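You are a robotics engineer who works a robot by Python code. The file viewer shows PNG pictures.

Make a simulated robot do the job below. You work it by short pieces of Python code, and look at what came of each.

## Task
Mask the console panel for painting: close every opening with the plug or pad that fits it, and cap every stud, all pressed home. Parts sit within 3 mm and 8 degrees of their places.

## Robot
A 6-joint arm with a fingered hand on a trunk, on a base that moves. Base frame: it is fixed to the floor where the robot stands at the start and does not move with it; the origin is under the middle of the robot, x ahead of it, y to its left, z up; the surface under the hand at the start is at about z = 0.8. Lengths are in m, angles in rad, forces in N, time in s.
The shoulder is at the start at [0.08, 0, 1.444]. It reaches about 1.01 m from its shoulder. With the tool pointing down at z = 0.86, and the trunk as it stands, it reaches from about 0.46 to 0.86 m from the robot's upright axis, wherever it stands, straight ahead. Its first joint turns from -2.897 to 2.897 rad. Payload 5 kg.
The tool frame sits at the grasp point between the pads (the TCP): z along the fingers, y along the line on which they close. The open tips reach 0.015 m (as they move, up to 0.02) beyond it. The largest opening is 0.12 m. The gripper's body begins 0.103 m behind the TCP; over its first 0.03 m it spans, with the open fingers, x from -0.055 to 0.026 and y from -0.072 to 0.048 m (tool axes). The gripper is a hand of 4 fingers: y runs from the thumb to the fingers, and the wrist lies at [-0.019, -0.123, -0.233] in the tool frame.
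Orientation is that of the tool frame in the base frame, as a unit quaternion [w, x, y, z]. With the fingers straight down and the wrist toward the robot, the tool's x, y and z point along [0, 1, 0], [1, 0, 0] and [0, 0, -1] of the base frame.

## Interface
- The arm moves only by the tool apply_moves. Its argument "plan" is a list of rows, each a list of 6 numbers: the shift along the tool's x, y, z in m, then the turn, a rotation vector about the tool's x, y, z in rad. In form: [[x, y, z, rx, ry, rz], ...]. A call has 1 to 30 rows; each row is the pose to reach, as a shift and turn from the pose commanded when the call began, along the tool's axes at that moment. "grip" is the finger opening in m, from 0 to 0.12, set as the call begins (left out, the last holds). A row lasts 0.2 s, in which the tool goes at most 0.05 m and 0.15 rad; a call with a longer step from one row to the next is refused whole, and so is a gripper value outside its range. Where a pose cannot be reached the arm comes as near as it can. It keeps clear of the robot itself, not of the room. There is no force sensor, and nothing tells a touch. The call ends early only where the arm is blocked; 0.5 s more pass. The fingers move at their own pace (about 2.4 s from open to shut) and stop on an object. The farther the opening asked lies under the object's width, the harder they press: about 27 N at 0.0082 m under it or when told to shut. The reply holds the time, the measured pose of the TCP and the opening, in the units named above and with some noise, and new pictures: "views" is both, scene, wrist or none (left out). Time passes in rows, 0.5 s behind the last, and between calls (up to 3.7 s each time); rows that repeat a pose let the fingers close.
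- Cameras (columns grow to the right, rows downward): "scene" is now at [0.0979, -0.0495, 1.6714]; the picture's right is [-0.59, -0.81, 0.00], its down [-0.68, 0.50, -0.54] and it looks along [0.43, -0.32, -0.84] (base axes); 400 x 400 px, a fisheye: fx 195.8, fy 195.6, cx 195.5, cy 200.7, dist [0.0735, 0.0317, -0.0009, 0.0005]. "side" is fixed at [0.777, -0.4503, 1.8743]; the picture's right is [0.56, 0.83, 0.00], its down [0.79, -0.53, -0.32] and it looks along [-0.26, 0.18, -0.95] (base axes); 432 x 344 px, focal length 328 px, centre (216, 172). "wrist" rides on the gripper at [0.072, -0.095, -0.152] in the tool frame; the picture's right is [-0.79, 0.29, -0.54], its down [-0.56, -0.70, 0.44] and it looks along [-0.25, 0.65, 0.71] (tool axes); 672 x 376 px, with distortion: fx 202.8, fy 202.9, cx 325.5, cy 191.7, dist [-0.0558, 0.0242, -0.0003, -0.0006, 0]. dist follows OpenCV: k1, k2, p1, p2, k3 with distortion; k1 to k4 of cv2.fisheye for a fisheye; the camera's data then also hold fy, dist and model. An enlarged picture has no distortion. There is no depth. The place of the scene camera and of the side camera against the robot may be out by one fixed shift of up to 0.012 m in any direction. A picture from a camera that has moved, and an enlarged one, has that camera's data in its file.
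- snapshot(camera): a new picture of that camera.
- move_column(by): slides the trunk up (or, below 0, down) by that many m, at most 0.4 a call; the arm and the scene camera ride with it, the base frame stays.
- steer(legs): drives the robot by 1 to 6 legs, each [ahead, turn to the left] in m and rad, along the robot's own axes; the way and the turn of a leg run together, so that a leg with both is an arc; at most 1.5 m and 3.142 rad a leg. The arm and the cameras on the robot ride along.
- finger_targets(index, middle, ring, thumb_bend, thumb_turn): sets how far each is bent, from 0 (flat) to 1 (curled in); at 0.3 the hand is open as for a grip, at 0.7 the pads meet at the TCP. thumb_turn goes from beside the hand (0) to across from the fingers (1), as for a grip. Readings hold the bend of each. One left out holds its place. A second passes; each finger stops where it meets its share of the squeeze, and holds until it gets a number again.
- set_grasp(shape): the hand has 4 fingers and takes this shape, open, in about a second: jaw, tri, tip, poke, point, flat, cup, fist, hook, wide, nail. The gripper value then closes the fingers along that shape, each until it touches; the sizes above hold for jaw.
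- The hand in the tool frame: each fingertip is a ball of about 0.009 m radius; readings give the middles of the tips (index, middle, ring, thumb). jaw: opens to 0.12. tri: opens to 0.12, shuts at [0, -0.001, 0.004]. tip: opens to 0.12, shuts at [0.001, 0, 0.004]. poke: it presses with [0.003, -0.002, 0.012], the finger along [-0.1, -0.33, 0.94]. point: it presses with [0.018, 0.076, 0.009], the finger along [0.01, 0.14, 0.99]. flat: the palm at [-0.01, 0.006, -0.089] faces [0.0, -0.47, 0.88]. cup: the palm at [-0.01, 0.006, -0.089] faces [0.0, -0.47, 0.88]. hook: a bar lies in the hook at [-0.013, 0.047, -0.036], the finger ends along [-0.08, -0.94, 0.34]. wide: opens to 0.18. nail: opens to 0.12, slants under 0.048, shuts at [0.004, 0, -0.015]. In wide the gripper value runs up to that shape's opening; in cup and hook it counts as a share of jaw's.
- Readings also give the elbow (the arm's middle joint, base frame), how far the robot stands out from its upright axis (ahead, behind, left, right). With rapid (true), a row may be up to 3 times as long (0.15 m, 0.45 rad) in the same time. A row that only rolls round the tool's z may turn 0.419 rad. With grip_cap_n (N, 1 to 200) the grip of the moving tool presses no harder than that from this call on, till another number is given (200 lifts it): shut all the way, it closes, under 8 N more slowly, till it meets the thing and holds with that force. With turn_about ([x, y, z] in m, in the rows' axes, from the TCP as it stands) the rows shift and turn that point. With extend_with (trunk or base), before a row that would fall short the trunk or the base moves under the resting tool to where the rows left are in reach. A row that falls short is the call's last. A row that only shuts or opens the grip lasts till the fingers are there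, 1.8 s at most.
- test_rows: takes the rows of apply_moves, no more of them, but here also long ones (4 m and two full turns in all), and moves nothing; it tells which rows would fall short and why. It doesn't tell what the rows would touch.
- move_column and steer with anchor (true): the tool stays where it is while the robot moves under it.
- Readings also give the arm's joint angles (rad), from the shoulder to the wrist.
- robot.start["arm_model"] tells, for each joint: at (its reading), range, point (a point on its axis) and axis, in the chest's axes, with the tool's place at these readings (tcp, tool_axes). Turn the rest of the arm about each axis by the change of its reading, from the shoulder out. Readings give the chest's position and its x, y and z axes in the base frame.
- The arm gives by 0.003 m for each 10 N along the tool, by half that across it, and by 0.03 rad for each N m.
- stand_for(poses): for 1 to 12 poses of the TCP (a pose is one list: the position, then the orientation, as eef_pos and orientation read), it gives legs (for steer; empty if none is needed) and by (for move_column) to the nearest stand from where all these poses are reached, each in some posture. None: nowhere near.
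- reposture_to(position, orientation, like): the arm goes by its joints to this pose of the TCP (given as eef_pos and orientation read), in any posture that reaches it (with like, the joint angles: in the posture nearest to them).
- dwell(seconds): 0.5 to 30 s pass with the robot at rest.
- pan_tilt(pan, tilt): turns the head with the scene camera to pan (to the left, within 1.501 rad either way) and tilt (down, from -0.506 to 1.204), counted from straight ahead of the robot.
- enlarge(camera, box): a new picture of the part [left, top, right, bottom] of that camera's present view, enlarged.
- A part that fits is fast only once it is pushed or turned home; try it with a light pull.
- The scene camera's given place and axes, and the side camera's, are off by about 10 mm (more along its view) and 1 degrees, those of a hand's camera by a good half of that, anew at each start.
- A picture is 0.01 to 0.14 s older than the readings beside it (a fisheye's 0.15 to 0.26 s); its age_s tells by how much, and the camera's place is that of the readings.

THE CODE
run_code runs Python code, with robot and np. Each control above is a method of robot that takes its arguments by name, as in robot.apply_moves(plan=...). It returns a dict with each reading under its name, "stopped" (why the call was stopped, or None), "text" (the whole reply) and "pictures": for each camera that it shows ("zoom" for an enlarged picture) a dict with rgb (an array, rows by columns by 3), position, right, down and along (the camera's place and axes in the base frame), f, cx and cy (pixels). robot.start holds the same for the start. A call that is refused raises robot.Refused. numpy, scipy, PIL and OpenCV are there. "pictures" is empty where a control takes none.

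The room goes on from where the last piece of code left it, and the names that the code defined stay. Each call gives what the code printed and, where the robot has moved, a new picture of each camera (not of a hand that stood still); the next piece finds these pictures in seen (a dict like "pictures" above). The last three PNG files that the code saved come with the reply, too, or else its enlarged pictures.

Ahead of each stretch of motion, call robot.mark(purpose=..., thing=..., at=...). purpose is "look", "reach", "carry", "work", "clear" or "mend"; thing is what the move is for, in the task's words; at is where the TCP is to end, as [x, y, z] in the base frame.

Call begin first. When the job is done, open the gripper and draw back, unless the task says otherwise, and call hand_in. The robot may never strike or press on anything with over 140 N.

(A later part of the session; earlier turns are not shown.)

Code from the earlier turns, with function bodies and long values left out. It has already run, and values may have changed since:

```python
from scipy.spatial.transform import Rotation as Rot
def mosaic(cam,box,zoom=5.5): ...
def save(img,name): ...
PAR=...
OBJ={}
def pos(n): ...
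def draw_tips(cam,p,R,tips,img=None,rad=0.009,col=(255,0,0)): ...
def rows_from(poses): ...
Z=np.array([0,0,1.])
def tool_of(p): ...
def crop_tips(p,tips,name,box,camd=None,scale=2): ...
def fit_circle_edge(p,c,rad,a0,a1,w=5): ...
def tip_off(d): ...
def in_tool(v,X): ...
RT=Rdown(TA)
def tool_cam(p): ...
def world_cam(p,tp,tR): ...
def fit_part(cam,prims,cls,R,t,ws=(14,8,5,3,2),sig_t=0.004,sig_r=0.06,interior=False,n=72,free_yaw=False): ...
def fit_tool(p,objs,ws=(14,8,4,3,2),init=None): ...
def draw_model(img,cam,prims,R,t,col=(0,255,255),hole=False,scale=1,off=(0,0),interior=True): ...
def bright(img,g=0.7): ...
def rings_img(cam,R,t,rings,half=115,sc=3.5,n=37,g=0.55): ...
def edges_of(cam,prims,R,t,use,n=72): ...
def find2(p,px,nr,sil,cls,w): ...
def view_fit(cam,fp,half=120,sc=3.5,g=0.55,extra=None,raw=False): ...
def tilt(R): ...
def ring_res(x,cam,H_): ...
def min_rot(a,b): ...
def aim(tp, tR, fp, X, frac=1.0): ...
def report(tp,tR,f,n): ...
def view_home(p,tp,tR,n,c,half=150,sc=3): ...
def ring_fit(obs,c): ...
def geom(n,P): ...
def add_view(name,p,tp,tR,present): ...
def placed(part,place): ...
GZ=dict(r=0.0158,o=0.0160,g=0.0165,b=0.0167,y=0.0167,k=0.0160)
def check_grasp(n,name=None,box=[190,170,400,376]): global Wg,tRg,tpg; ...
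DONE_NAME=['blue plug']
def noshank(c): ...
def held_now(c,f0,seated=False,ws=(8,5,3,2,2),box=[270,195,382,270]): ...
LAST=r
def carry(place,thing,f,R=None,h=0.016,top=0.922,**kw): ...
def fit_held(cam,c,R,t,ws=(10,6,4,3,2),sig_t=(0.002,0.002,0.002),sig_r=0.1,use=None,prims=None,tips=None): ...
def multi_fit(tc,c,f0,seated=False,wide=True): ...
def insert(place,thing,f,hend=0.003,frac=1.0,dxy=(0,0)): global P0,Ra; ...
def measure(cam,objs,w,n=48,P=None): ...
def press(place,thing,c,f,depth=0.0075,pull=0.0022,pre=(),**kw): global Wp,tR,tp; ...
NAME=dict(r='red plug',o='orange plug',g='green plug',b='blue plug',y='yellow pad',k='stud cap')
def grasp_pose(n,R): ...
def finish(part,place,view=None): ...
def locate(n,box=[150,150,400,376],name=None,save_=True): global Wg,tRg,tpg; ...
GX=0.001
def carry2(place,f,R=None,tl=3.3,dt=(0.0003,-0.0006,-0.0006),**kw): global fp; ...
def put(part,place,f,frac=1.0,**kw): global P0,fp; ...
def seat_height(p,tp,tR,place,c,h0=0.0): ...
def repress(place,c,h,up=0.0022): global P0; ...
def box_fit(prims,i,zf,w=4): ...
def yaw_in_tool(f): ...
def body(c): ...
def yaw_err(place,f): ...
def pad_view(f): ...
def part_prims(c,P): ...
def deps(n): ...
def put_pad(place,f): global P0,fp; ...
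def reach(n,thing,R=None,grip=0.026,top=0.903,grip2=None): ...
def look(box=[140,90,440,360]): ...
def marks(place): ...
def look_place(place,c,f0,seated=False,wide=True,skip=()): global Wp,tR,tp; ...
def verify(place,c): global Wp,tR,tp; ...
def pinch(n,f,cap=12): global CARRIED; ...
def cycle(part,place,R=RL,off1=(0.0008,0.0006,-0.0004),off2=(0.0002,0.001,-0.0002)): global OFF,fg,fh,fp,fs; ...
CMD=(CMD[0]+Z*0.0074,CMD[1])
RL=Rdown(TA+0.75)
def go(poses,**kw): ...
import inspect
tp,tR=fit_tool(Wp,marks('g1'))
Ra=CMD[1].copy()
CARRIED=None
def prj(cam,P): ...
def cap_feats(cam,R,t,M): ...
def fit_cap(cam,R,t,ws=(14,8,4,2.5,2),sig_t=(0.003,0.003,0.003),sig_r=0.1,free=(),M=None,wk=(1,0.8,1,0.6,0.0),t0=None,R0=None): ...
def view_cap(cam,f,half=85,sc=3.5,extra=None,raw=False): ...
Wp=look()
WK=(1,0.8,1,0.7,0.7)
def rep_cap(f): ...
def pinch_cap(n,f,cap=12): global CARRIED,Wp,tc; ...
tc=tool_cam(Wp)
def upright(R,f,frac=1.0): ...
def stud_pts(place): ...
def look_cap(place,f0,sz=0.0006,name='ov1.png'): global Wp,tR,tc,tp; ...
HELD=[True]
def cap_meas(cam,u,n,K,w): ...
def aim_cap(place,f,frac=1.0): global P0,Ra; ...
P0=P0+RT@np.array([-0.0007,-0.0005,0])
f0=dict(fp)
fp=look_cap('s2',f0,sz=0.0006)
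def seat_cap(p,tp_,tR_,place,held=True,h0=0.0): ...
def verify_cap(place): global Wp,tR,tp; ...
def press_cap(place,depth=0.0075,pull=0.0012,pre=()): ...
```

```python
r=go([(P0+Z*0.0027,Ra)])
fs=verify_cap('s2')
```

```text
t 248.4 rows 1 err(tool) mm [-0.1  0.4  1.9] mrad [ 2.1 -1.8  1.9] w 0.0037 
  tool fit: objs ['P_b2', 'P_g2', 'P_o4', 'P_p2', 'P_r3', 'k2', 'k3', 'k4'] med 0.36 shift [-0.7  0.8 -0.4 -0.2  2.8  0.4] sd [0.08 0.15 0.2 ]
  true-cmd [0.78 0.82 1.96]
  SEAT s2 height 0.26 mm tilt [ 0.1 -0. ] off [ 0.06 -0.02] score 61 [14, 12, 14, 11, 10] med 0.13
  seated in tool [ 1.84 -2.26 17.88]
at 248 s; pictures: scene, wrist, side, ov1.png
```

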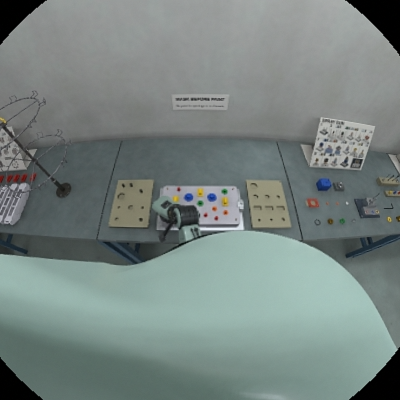

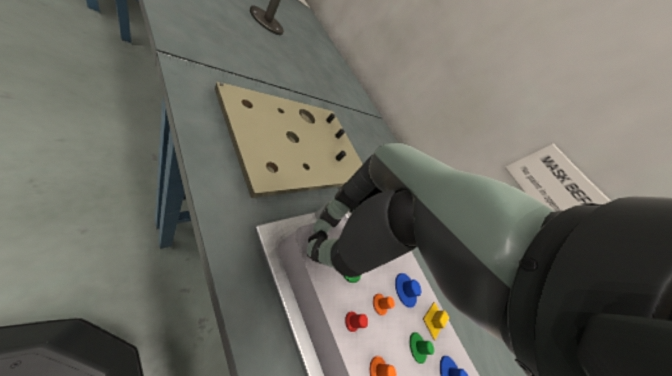

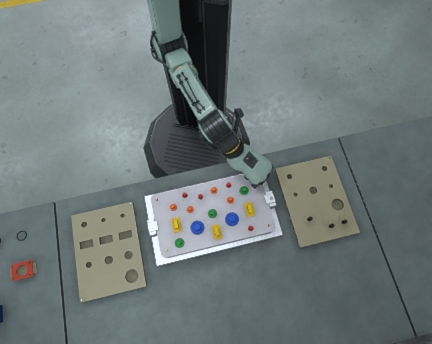

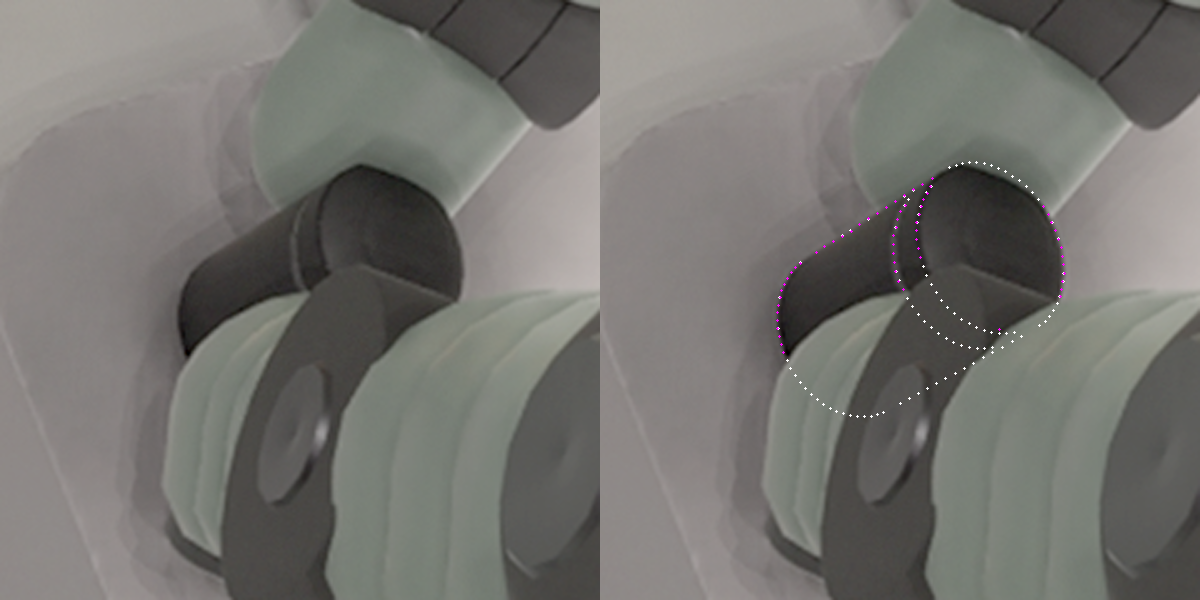

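```python
robot.mark(purpose='clear',thing='stud cap',at=list(map(float,CMD[0])))
r=go([CMD],grip=0.026)
Wp=mosaic('wrist',[200,90,470,376],zoom=6); tp,tR=fit_tool(Wp,marks('s2')); print('  true-cmd',np.round(RT.T@(tp-CMD[0])*1000,2))
fs,cam=seat_cap(Wp,tp,tR,'s2',held=False); print('  in tool',np.round(tR.T@(fs['t']-tp)*1000,2))
for pl,c in [('r3','r'),('o4','o'),('g2','g')]: seat_height(Wp,tp,tR,pl,c)
save(np.concatenate([view_cap(cam,fs,half=85,sc=3.5,raw=True),view_cap(cam,fs,half=85,sc=3.5)],1),'ov1.png')
```

```text
t 250.1 rows 1 err(tool) mm [-0.9 -0.4 -0.8] mrad [ 2.1 -1.8  1.9] w 0.0253 
  tool fit: objs ['P_b1', 'P_b2', 'P_g2', 'P_o3', 'P_o4', 'P_p2', 'P_r3', 'k2', 'k3', 'k4'] med 0.26 shift [-1.7 -0.2 -0.1  0.1  4.   1.2] sd [0.07 0.13 0.16]
  true-cmd [ 0.67  0.78 -0.09]
  SEAT s2 height 0.27 mm tilt [0.  0.3] off [-0.13  0.17] score 119 [22, 31, 22, 21, 23] med 0.17
  in tool [ 1.63 -2.32 19.93]
  SEAT r3 height 0.16 mm tilt [-1.8  0.5] score 141 med 0.47
  SEAT o4 height -0.11 mm tilt [0.3 0.2] score 178 med 0.26
  SEAT g2 height -0.05 mm tilt [ 0. -0.] score 153 med 0.38
at 250 s; pictures: scene, wrist, side, ov1.png
```

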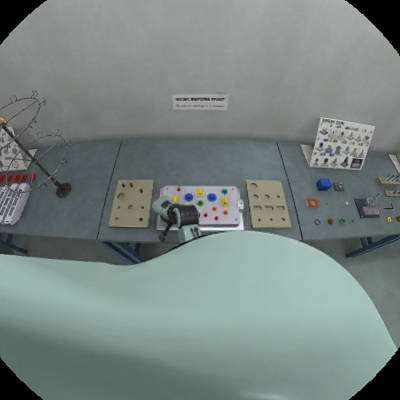

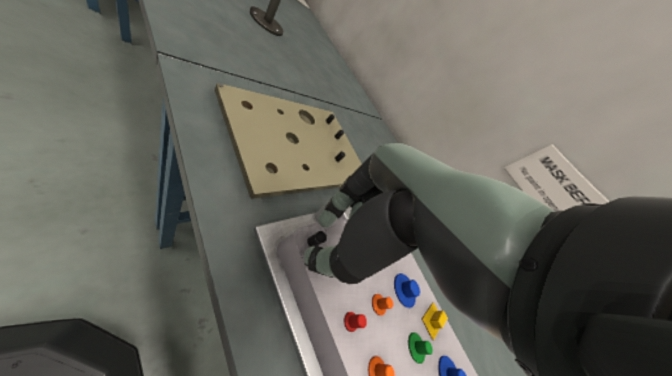

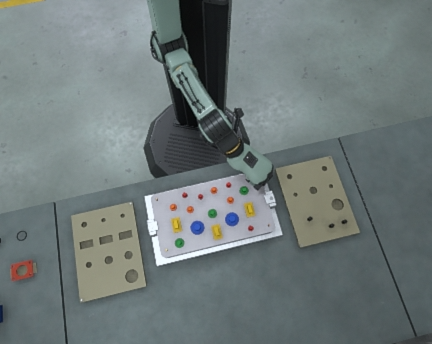

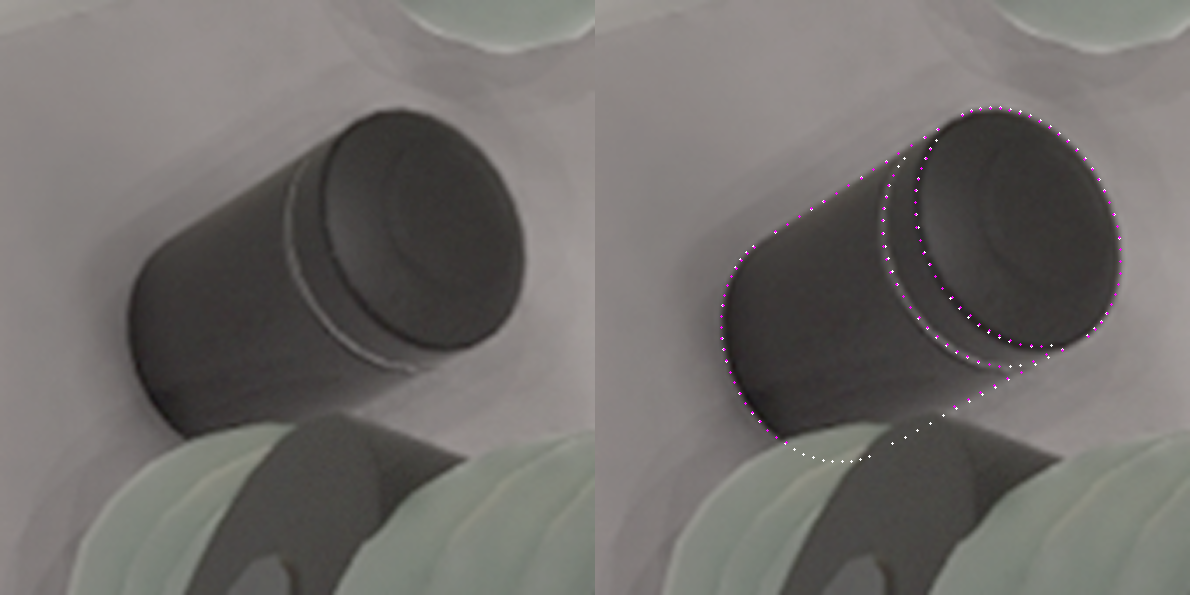

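```python
robot.mark(purpose='mend',thing='stud cap',at=list(map(float,CMD[0])))
r=go([CMD],grip=0.0); print(r['fingertips'])
P0=CMD[0]-Z*0.0004
fs=press_cap('s2',depth=0.008,pull=0.002)
```

```text
t 252.2 rows 1 err(tool) mm [-0.6 -0.7 -0.8] mrad [ 2.1 -1.8  1.9] w 0.0055 
[[0.0019, 0.012, 0.005], [-0.0114, -0.0048, -0.0675], [-0.0332, -0.0058, -0.077], [0.0, -0.0146, 0.0039]]
t 253.9 rows 6 err(tool) mm [-1.  -0.8  0.6] mrad [ 2.1 -1.8  1.9] w 0.0053 
[[0.0016, 0.0109, 0.0053], [-0.0116, -0.0031, -0.0685], [-0.0328, -0.0064, -0.0783], [0.0, -0.0146, 0.0039]]
  tool fit: objs ['P_b2', 'P_g2', 'P_o4', 'P_p2', 'P_r3', 'k2', 'k3', 'k4'] med 0.37 shift [-1.9  0.1 -0.  -1.   3.8  0.7] sd [0.08 0.15 0.2 ]
  true-cmd [0.61 0.51 1.3 ]
  SEAT s2 height 0.32 mm tilt [-0.1 -0.1] off [ 0.07 -0.02] score 56 [15, 8, 14, 9, 10] med 0.11
  seated in tool [ 1.78 -2.06 20.12]
at 254 s; pictures: scene, wrist, side, ov1.png
```

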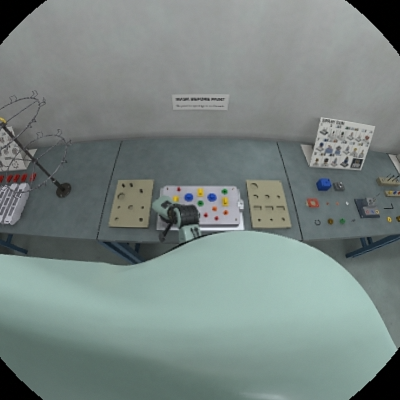

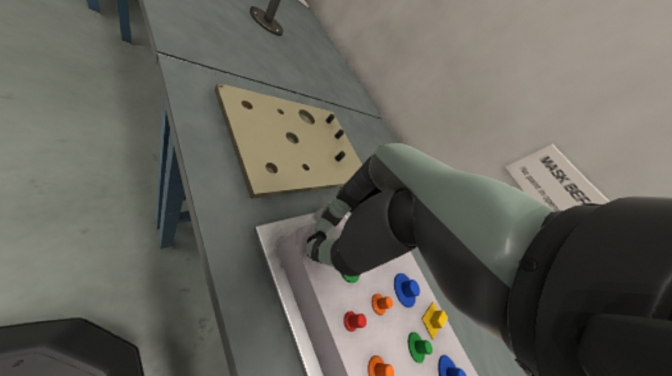

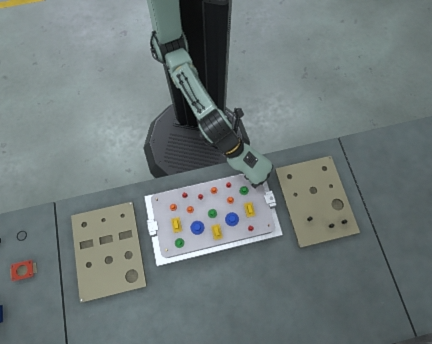

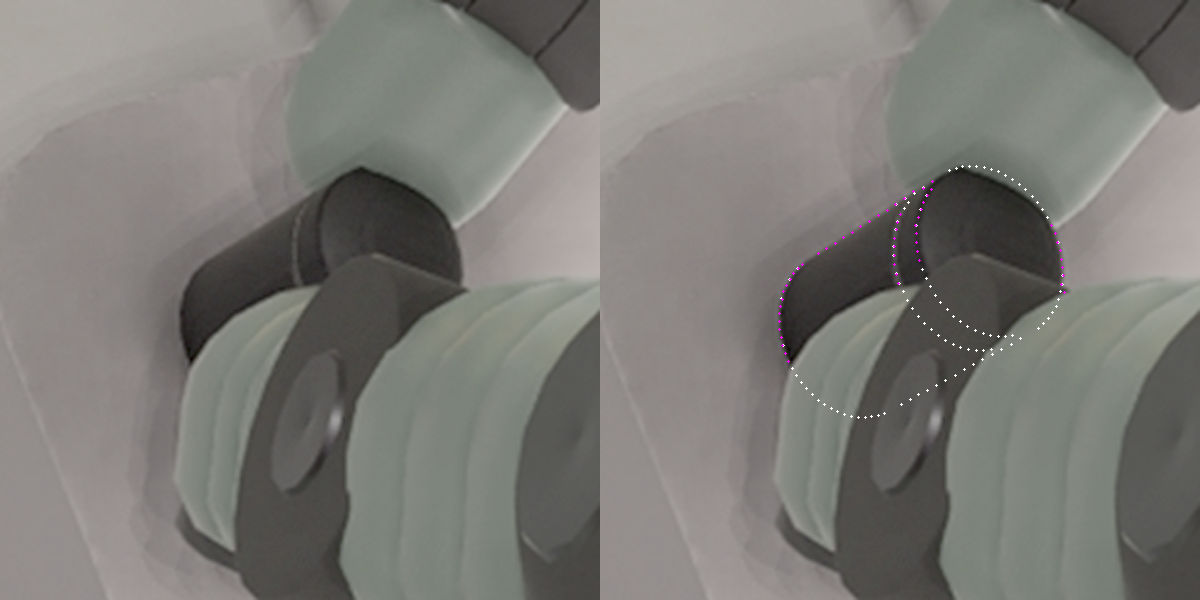

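```python
finish('k1','s2'); print(OBJ.get('P_s2'),DONE_NAME, LAST.keys())
GZ['k']=0.0203
def q2R(q): return Rot.from_quat([q[1],q[2],q[3],q[0]]).as_matrix()
def locate_cap(n):
    global Wp,tc,tp,tR
    Wp=look(); tc=tool_cam(Wp); tc.pop('lum',None)
    tp=(np.array(LAST['eef_pos'])+CMD[0]+Z*0.0004)/2; tR=CMD[1]
    t0=tR.T@(pos(n)-tp); R0=tR.T@np.eye(3)
    HELD[0]=False
    out=[fit_cap(tc,R0,t0+np.array(d)/1000,ws=(14,8,4,2.5,2),sig_t=(0.003,0.003,0.0005),sig_r=0.005,wk=WK,t0=t0) for d in [(0,0,0),(1.5,0,0),(-1.5,0,0),(0,1.5,0),(0,-1.5,0)]]
    HELD[0]=True
    f=max(out,key=lambda q:q['score']); print('  by map',np.round(t0*1000,2)); rep_cap(f)
    save(np.concatenate([view_cap(tc,f,raw=True),view_cap(tc,f)],1),'ov0.png'); return f
OFF=np.array((0.0003,0.0003,-0.0002))
reach('k2',NAME['k'],R=RL); fg=locate_cap('k2')
```

```text
('placed', 'k') ['stud cap'] dict_keys(['stopped', 'text', 'clock', 'eef_pos', 'orientation', 'gripper_width', 'shape', 'bend', 'fingertips', 'joint angles', 'elbow', "joints allow a turn about the tool's z of", 'trunk travel left (down, up)', 'robot x, y, heading', 'stands out', 'chest position', 'chest axes', 'head pan, tilt', 'pictures'])
t 256.0 rows 1 err(tool) mm [-1.1 -0.1 -2.2] mrad [ 2.1 -1.8  1.9] w 0.0259 
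t 258.9 rows 12 err(tool) mm [-1.1 -0.2 -1.7] mrad [ 3.9  2.2 -3.3] w 0.0259 
[[0.0, 0.0211, 0.0047], [-0.0105, -0.004, -0.0561], [-0.0327, -0.0088, -0.0665], [-0.0002, -0.0236, 0.0035]]
  by map [ 1.83  0.38 21.13]
  cap in hand [ 2.08 -0.45 20.87] [-0.1 -0. ] score 117 [24, 31, 17, 21, 24] med 0.16 sd [0.13 0.18 0.32] | tips r [21.6 23.3] z [16.2 17.4]
at 259 s; pictures: scene, wrist, side, ov0.png
```

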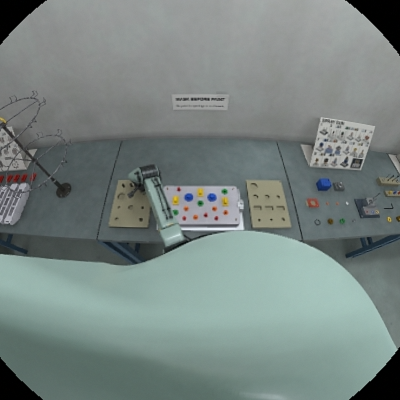

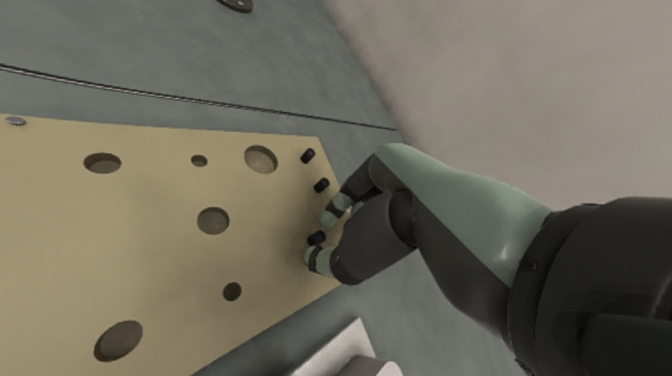

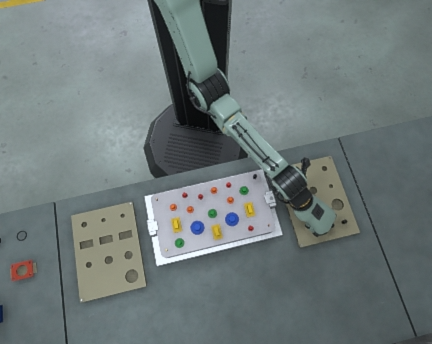

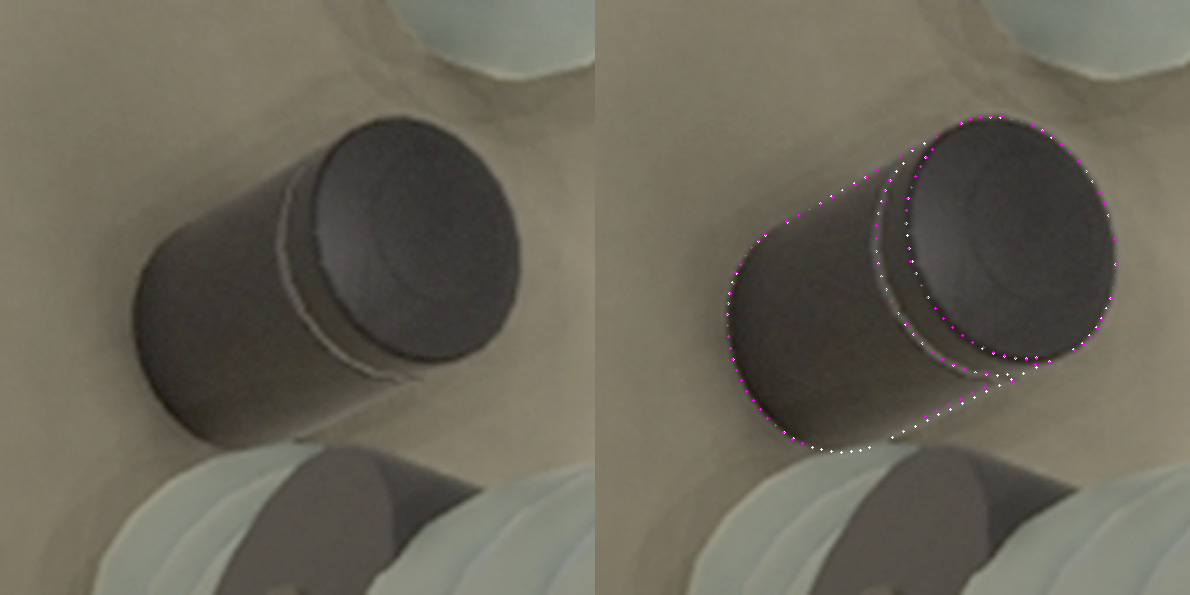

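```python
exec(inspect.getsource(pinch_cap).replace("[0.0006,0.0015,0.0009]","[0.0006,0.0015,0.0005]").replace("tc=tool_cam(Wp)","tc=tool_cam(Wp); tc.pop('lum',None)"))
fh=pinch_cap('k2',fg)
```

```text
grasp error [ 1.08 -0.45  0.57]
t 260.1 rows 4 err(tool) mm [-1.5  0.1 -1.3] mrad [ 2.8  0.5 -3.3] w 0.0101 
[[0.0012, 0.0105, 0.0049], [-0.0103, -0.0044, -0.0577], [-0.0327, -0.0084, -0.0671], [-0.0004, -0.0166, 0.0029]]
  cap in hand [-0.25 -1.48 20.1 ] [-0.7 -1.4] score 59 [14, 13, 11, 9, 12] med 0.15 sd [0.19 0.28 0.47] | tips r [12.5 14.7] z [14.9 17.6]
at 260 s; pictures: scene, wrist, side, ov1.png
```

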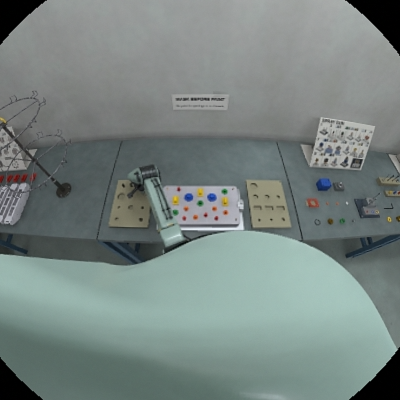

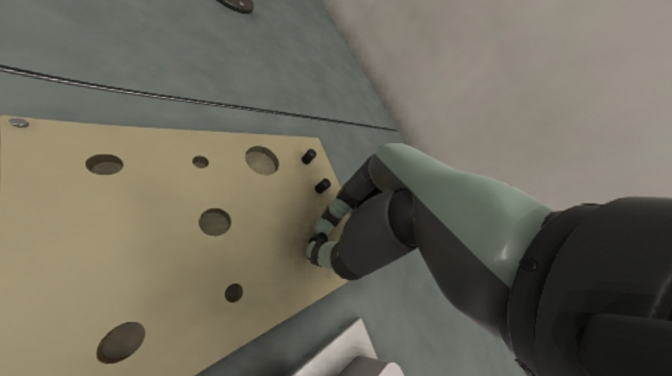

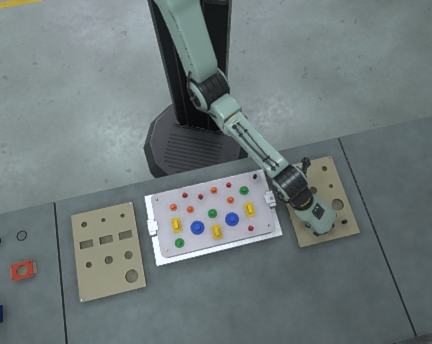

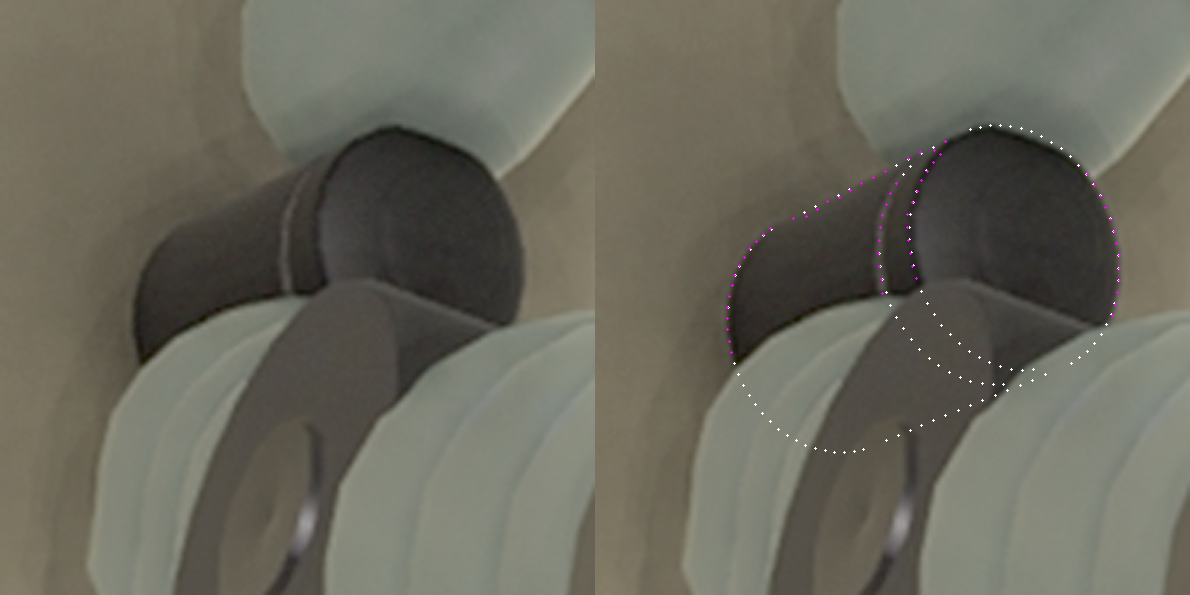

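```python
Wp=look(); tc=tool_cam(Wp); tc.pop('lum',None)
fh=fit_cap(tc,fh['R'],fh['t'],sig_t=(0.002,0.002,0.0006),sig_r=0.05,wk=WK); rep_cap(fh)
save(np.concatenate([view_cap(tc,fh,raw=True),view_cap(tc,fh)],1),'ov0.png')
assert fh['score']>45 and np.abs(tilt(fh['R'])).max()<7 and abs(fh['t'][0]-0.001)<0.002
def carry_cap(place,f,h=0.0158):
    global OFF
    f2=dict(f); ty=tilt(f['R'])[1]; add=max(0,(2.5-ty))*0.7
    f2['R']=Rot.from_rotvec([np.radians(add),0,0]).as_matrix()@f['R']; f2['t']=f['t']+np.array([0,-np.radians(add)*0.015,0])
    OFF=np.array((0.0002,0.0005,-0.0002))
    carry(place,NAME['k'],f2,R=upright(RL,f2),h=h,top=0.922)
    return look_cap(place,f2)
fp=carry_cap('s3',fh)
```

```text
cap in hand [-0.13 -1.64 19.78] [-0.7 -1.8] score 62 [15, 13, 11, 10, 13] med 0.16 sd [0.18 0.27 0.46] | tips r [12.7 14.4] z [14.5 17.3]
t 262.6 rows 11 err(tool) mm [-0.7 -0.8 -0.7] mrad [ 1.3 -3.5 -3.4] w 0.0076 
[[0.0012, 0.0105, 0.0049], [-0.0105, -0.0029, -0.0691], [-0.033, -0.003, -0.0785], [0.0001, -0.0145, 0.0034]]
  tool fit: objs ['P_b2', 'P_g1', 'P_p3', 'P_r4', 'k3', 'k4'] med 0.35 shift [-0.6 -0.1 -0.3  0.1 -1.1 -0.2] sd [0.09 0.08 0.16]
  true-cmd [-0.05 -0.19  0.44]
  cap in hand [-1.01 -1.19 19.54] [-1.1 -0.8] score 55 [13, 10, 14, 8, 10] med 0.06 sd [0.2 0.3 0.5] | tips r [12.1 13.2] z [14.4 16.3]
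  to stud (left,ahead) -0.42 1.13 height 15.44 tilt [-1.4 -1.3]
at 263 s; pictures: scene, wrist, side, ov0.png, ov1.png
```

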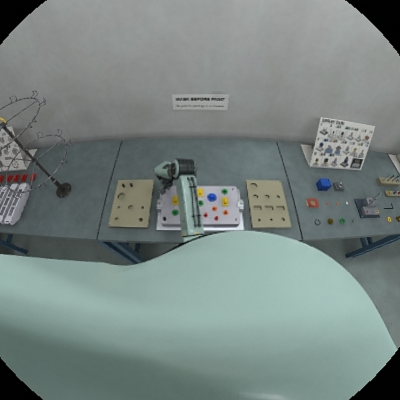

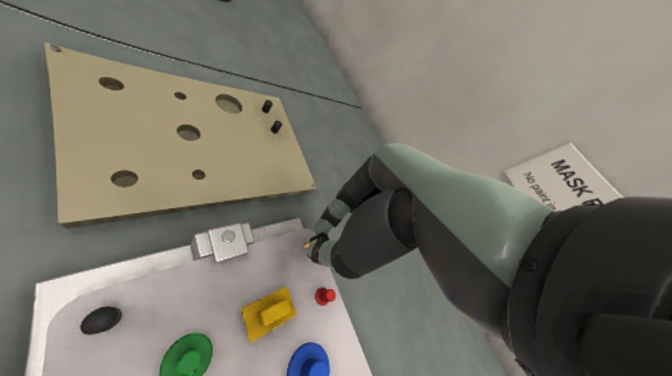

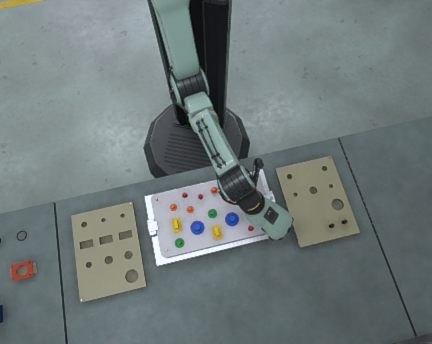

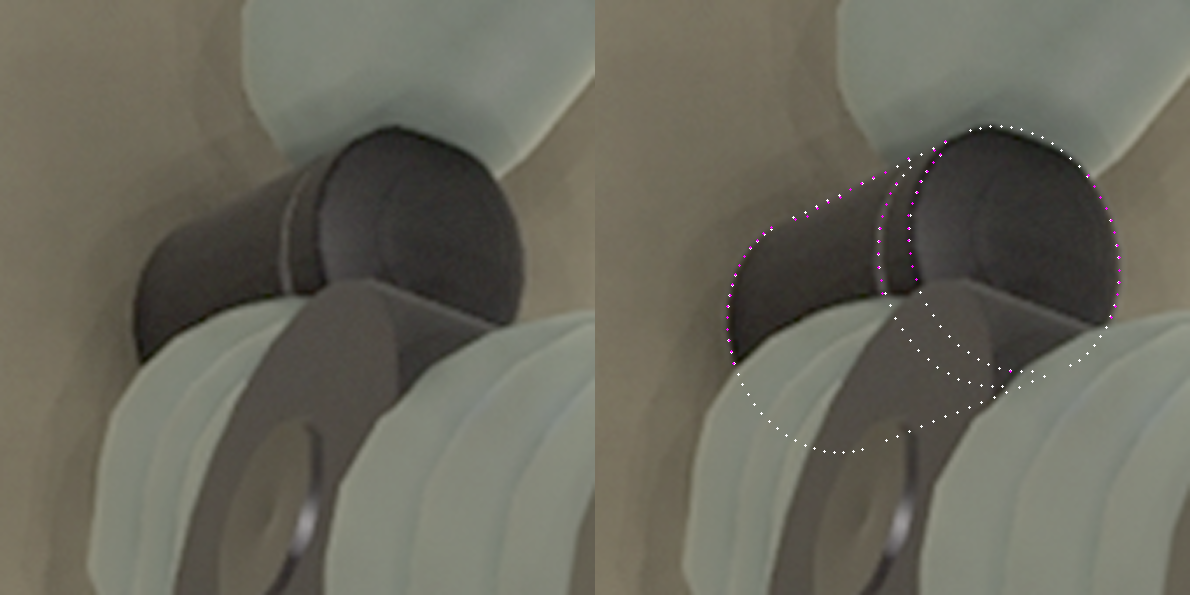

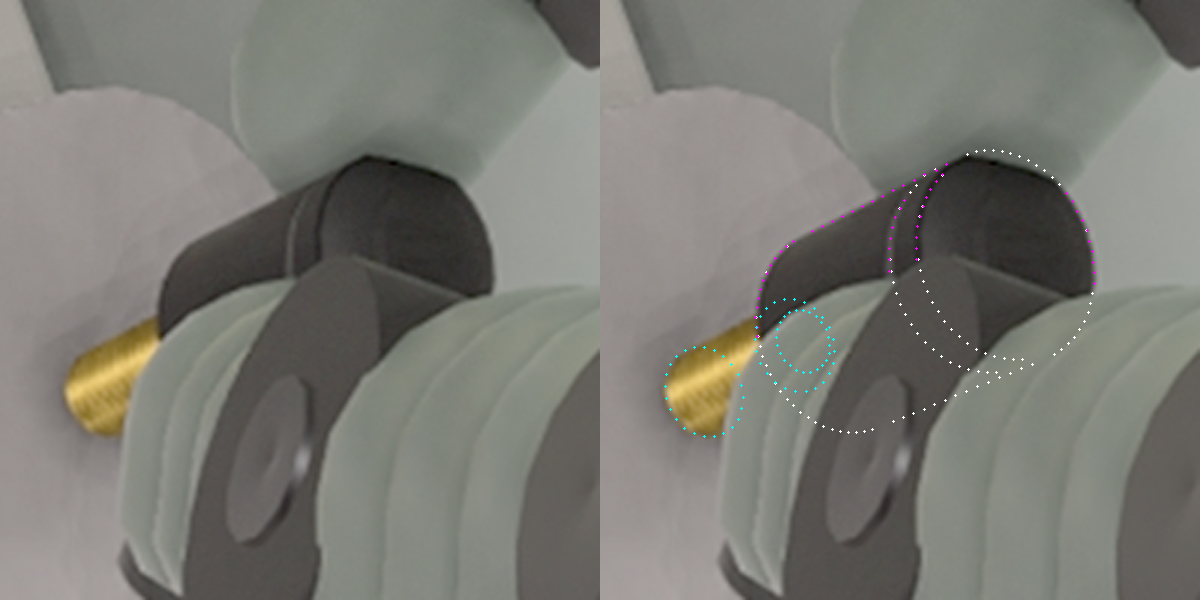

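```python
def start_cap(place,f,bias=(-0.0002,-0.0002),frac=0.8):
    global P0
    aim_cap(place,f,frac=frac); P0=P0+RT@np.array([*bias,0])
    robot.mark(purpose='carry',thing='stud cap',at=list(map(float,P0)))
    go([(P0+Z*h,Ra) for h in (0.0146,0.0132,0.0113,0.0085)])
    return look_cap(place,f)
fp=start_cap('s3',fp)
```

```text
move by [ 0.82 -0.78 15.47]
t 263.9 rows 4 err(tool) mm [ 0.2  0.5 -0.5] mrad [ 0.3 -1.8 -1.5] w 0.0076 
  tool fit: objs ['P_b2', 'P_g1', 'P_p3', 'P_r4', 'k3', 'k4'] med 0.34 shift [-0.4 -0.3  0.7 -0.1 -0.9  0.9] sd [0.08 0.08 0.16]
  true-cmd [ 0.43  0.93 -0.25]
  cap in hand [-0.85 -1.29 19.51] [-1.8 -0.7] score 54 [13, 10, 14, 8, 9] med 0.09 sd [0.2  0.29 0.5 ] | tips r [12.2 13.1] z [14.4 16.2]
  to stud (left,ahead) 0.37 0.74 height 9.21 tilt [-0.8  0.2]
at 264 s; pictures: scene, wrist, side, ov1.png
```

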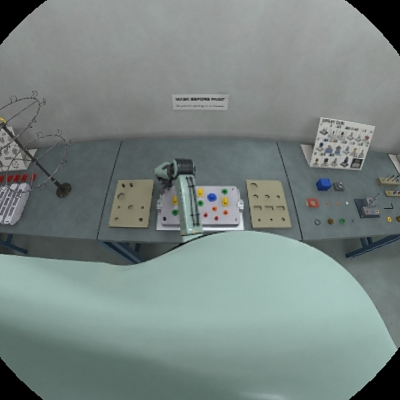

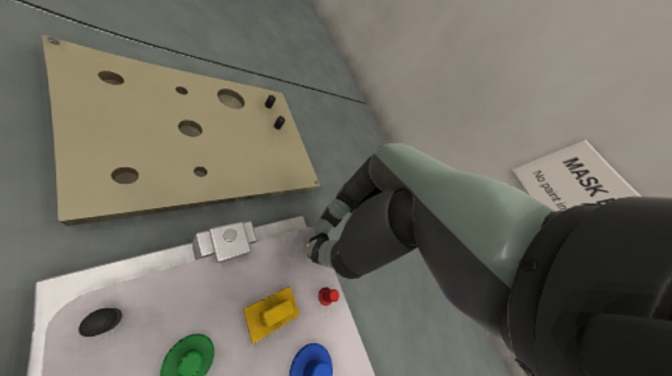

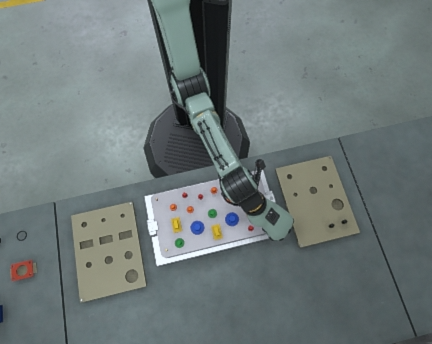

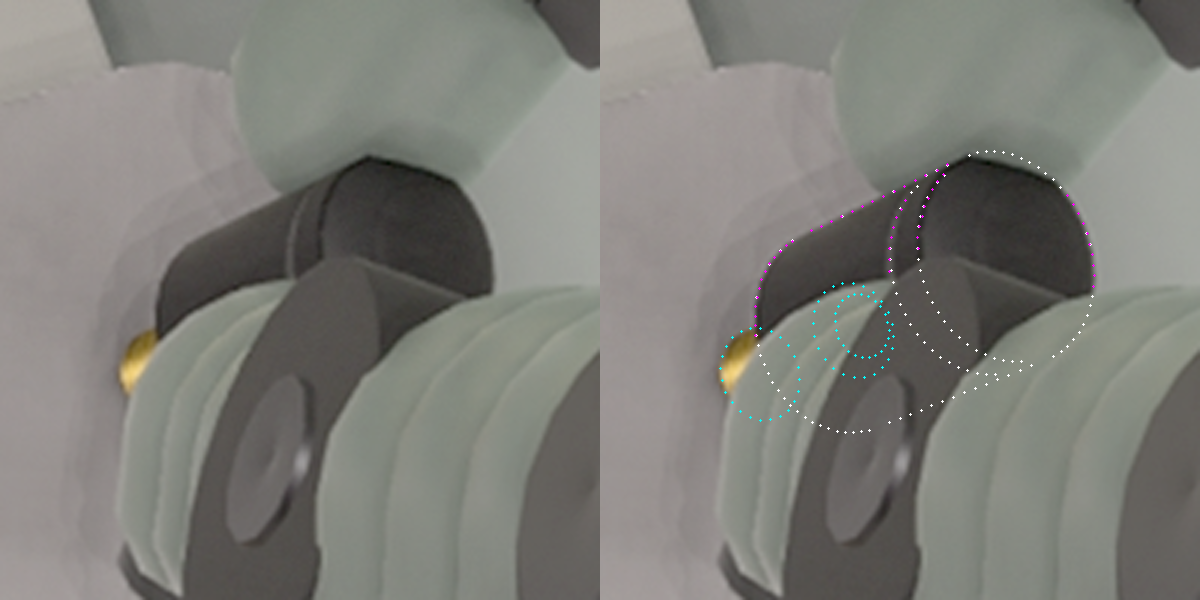

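```python
P0=P0-0.6*RT@np.array([fp['d'][0],fp['d'][1],0])/1000-Z*0.0005
fs=press_cap('s3',pre=(0.0055,0.0025),depth=0.0075,pull=0.002)
```

```text
t 265.9 rows 8 err(tool) mm [-0.8 -0.6  2.9] mrad [ 2.6  1.5 -3.2] w 0.009 
[[0.0017, 0.0106, 0.0054], [-0.0105, -0.0029, -0.0691], [-0.033, -0.003, -0.0785], [0.0013, -0.0151, 0.0021]]
  tool fit: objs ['P_b2', 'P_g1', 'P_p3', 'P_r4', 'k3', 'k4'] med 0.36 shift [-0.3  0.6  0.2  0.2 -1.1  0.3] sd [0.06 0.07 0.15]
  true-cmd [0.14 0.17 2.72]
  SEAT s3 height 0.17 mm tilt [ 0.  -0.1] off [-0.05  0.02] score 52 [10, 11, 14, 7, 10] med 0.08
  seated in tool [-1.14 -0.86 18.59]
at 266 s; pictures: scene, wrist, side, ov1.png
```

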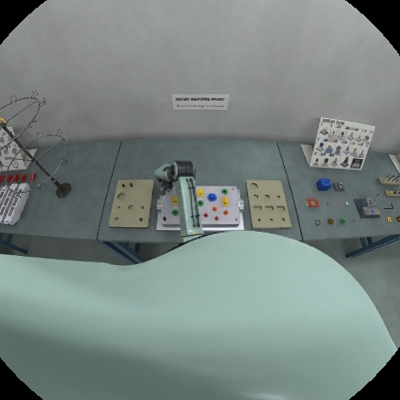

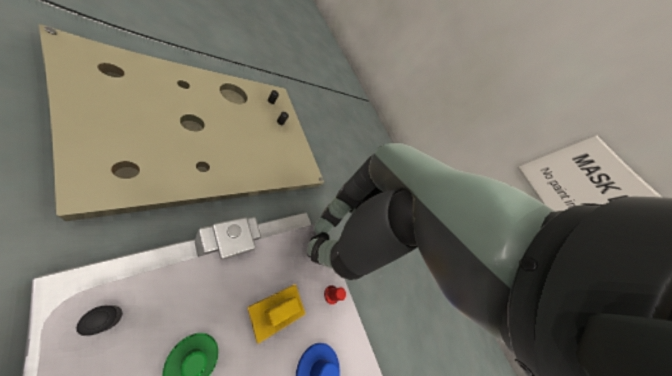

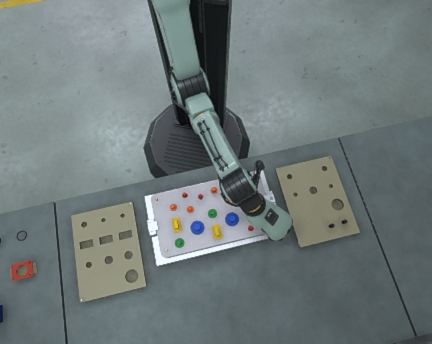

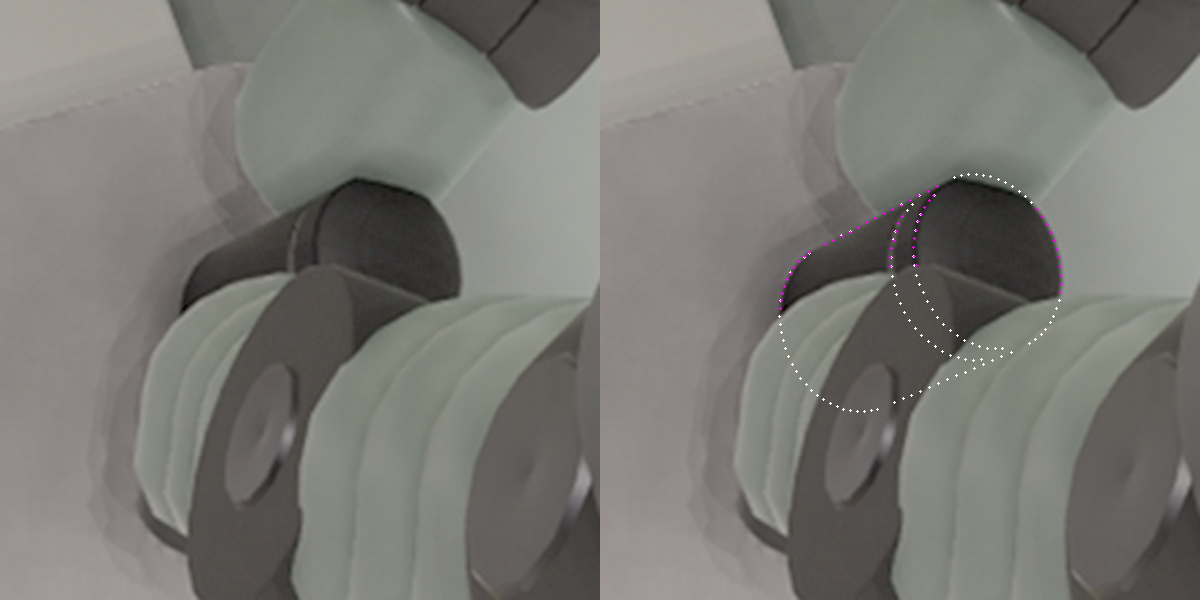

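```python
finish('k2','s3')
OFF=np.array((0.0,0.0003,0.0))
reach('k3',NAME['k'],R=RL); fg=locate_cap('k3')
def pinch_cap(n,f,cap=12):
    global CARRIED,Wp,tc
    CARRIED=n
    e=f['t']-np.array([GX,0,GZ['k']]); assert np.abs(e).max()<0.0035 and f['score']>70,('off',e)
    fix=np.where(np.abs(e)>[0.001,0.0015,0.0008],e*0.6,0); print('  grasp error',np.round(e*1000,2))
    r=go([(CMD[0]+CMD[1]@fix,CMD[1])]*(5 if fix.any() else 1),grip=0.0,grip_cap_n=cap); print(r['fingertips'])
    Wp=look(); tc=tool_cam(Wp); tc.pop('lum',None)
    f2=fit_cap(tc,f['R'],f['t']-fix,sig_t=(0.002,0.002,0.0006),sig_r=0.05,wk=WK); rep_cap(f2)
    save(np.concatenate([view_cap(tc,f2,raw=True),view_cap(tc,f2)],1),'ov1.png'); return f2
fh=pinch_cap('k3',fg)
```

```text
t 267.6 rows 1 err(tool) mm [-0.8 -1.  -1.5] mrad [ 0.3 -1.8 -1.5] w 0.0274 
t 270.2 rows 11 err(tool) mm [-0.3 -0.9  0.4] mrad [ 1.1  1.7 -6.1] w 0.0271 
[[0.0007, 0.0222, 0.0047], [-0.0125, -0.0042, -0.0562], [-0.0324, -0.0074, -0.0661], [-0.0004, -0.0235, 0.003]]
  by map [ 1.16  0.76 20.28]
  cap in hand [ 0.12 -0.45 20.16] [-0. -0.] score 122 [23, 31, 22, 22, 24] med 0.15 sd [0.13 0.19 0.32] | tips r [22.7 23. ] z [15.4 17.2]
  grasp error [-0.88 -0.45 -0.14]
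t 271.5 rows 1 err(tool) mm [-0.4 -0.9  0.2] mrad [ 1.1  1.7 -3.3] w 0.0083 
[[0.0017, 0.0095, 0.0055], [-0.0117, -0.0036, -0.0587], [-0.033, -0.0081, -0.069], [-0.0003, -0.0165, 0.0029]]
  cap in hand [ 0.24 -2.03 19.87] [-0.8 -1.3] score 67 [16, 13, 14, 11, 13] med 0.15 sd [0.18 0.27 0.45] | tips r [12.  14.1] z [14.1 17.3]
at 272 s; pictures: scene, wrist, side, ov0.png, ov1.png
```

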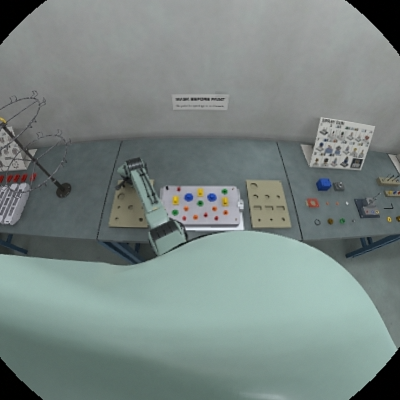

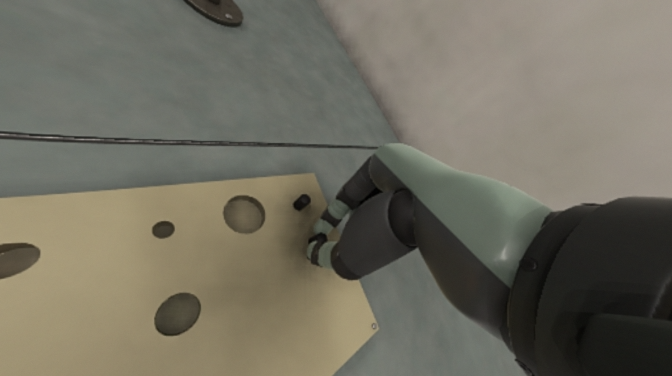

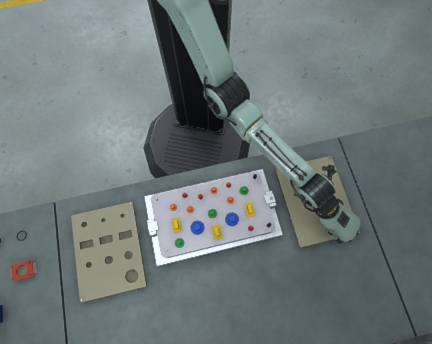

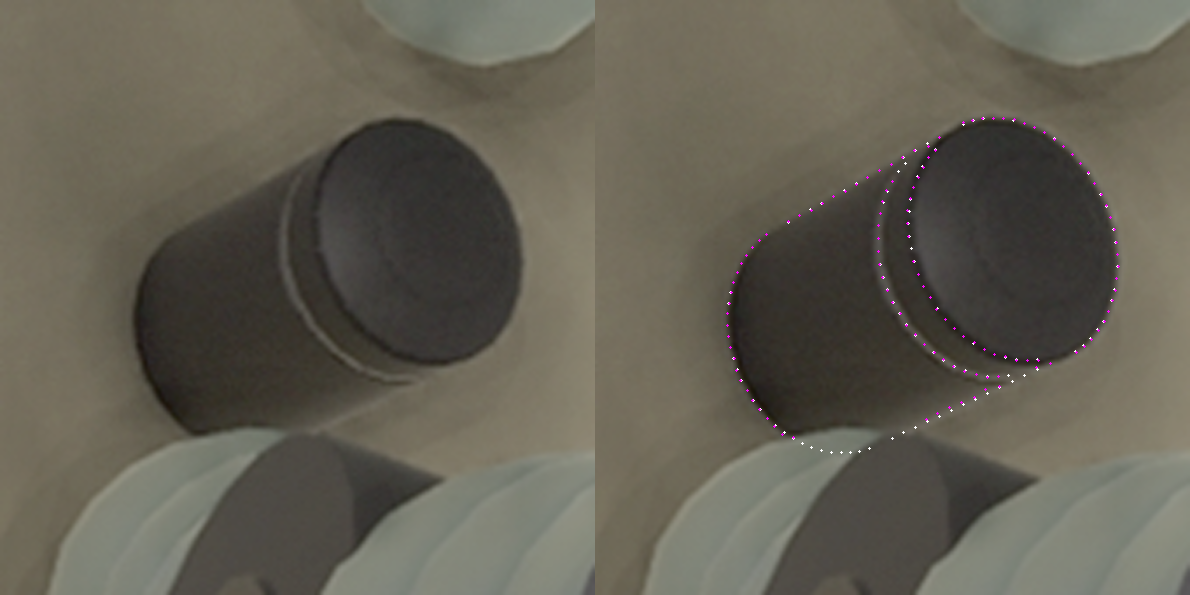

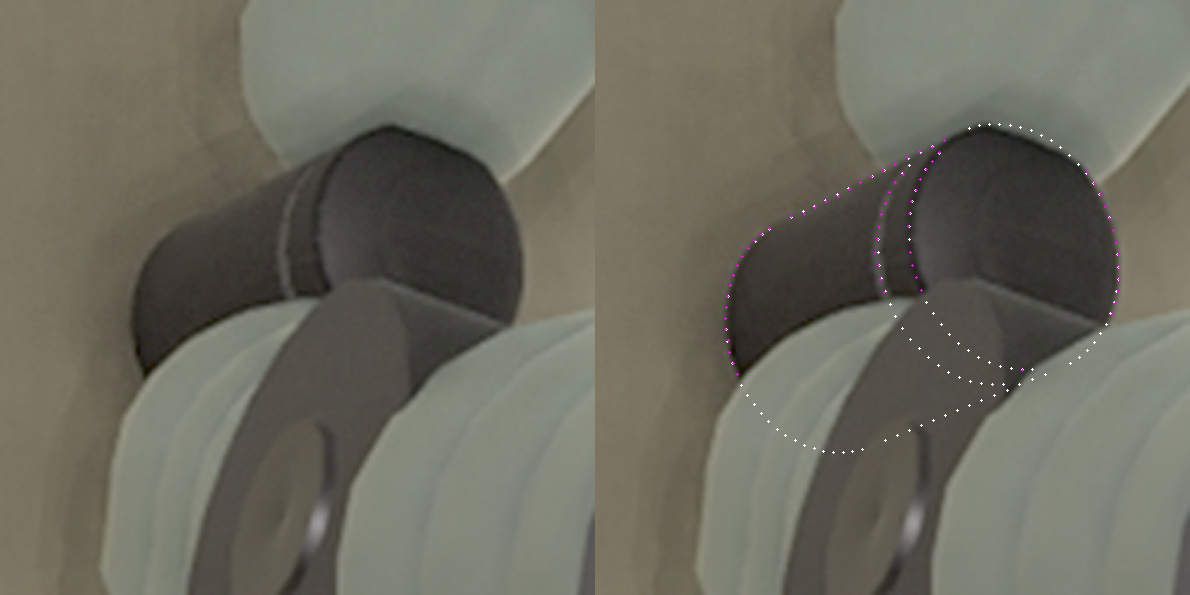

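```python
def carry_cap(place,f,h=0.016,add=1.2):
    global OFF
    f2=dict(f)
    f2['R']=Rot.from_rotvec([np.radians(add),0,0]).as_matrix()@f['R']; f2['t']=f['t']+np.array([-0.0003,0.0003,-0.0003])
    OFF=np.array((0.0002,0.0005,-0.0002))
    carry(place,NAME['k'],f2,R=upright(RL,f2),h=h,top=0.922)
    return look_cap(place,f2)
fp=carry_cap('s4',fh)
```

```text
t 276.0 rows 20 err(tool) mm [-1.  -0.7  0.1] mrad [0.8 3.  3.9] w 0.0065 
[[0.0024, 0.0109, 0.005], [-0.011, -0.0026, -0.0679], [-0.0329, -0.0054, -0.0769], [0.0007, -0.016, 0.0039]]
  tool fit: objs ['P_b1', 'P_b2', 'P_g2', 'P_g3', 'P_o1', 'P_o2', 'P_p1', 'P_p2'] med 0.27 shift [-0.1 -0.3  1.3 -0.2  1.9 -1.2] sd [0.09 0.06 0.19]
  true-cmd [-1.09  1.4  -0.56]
  cap in hand [ 0.14 -1.59 19.59] [-0.8  0.1] score 55 [12, 9, 14, 10, 10] med 0.15 sd [0.2  0.3  0.49] | tips r [12.7 14.5] z [14.6 15.7]
  to stud (left,ahead) -1.38 1.08 height 16.35 tilt [0.3 0.3]
at 276 s; pictures: scene, wrist, side, ov1.png
```

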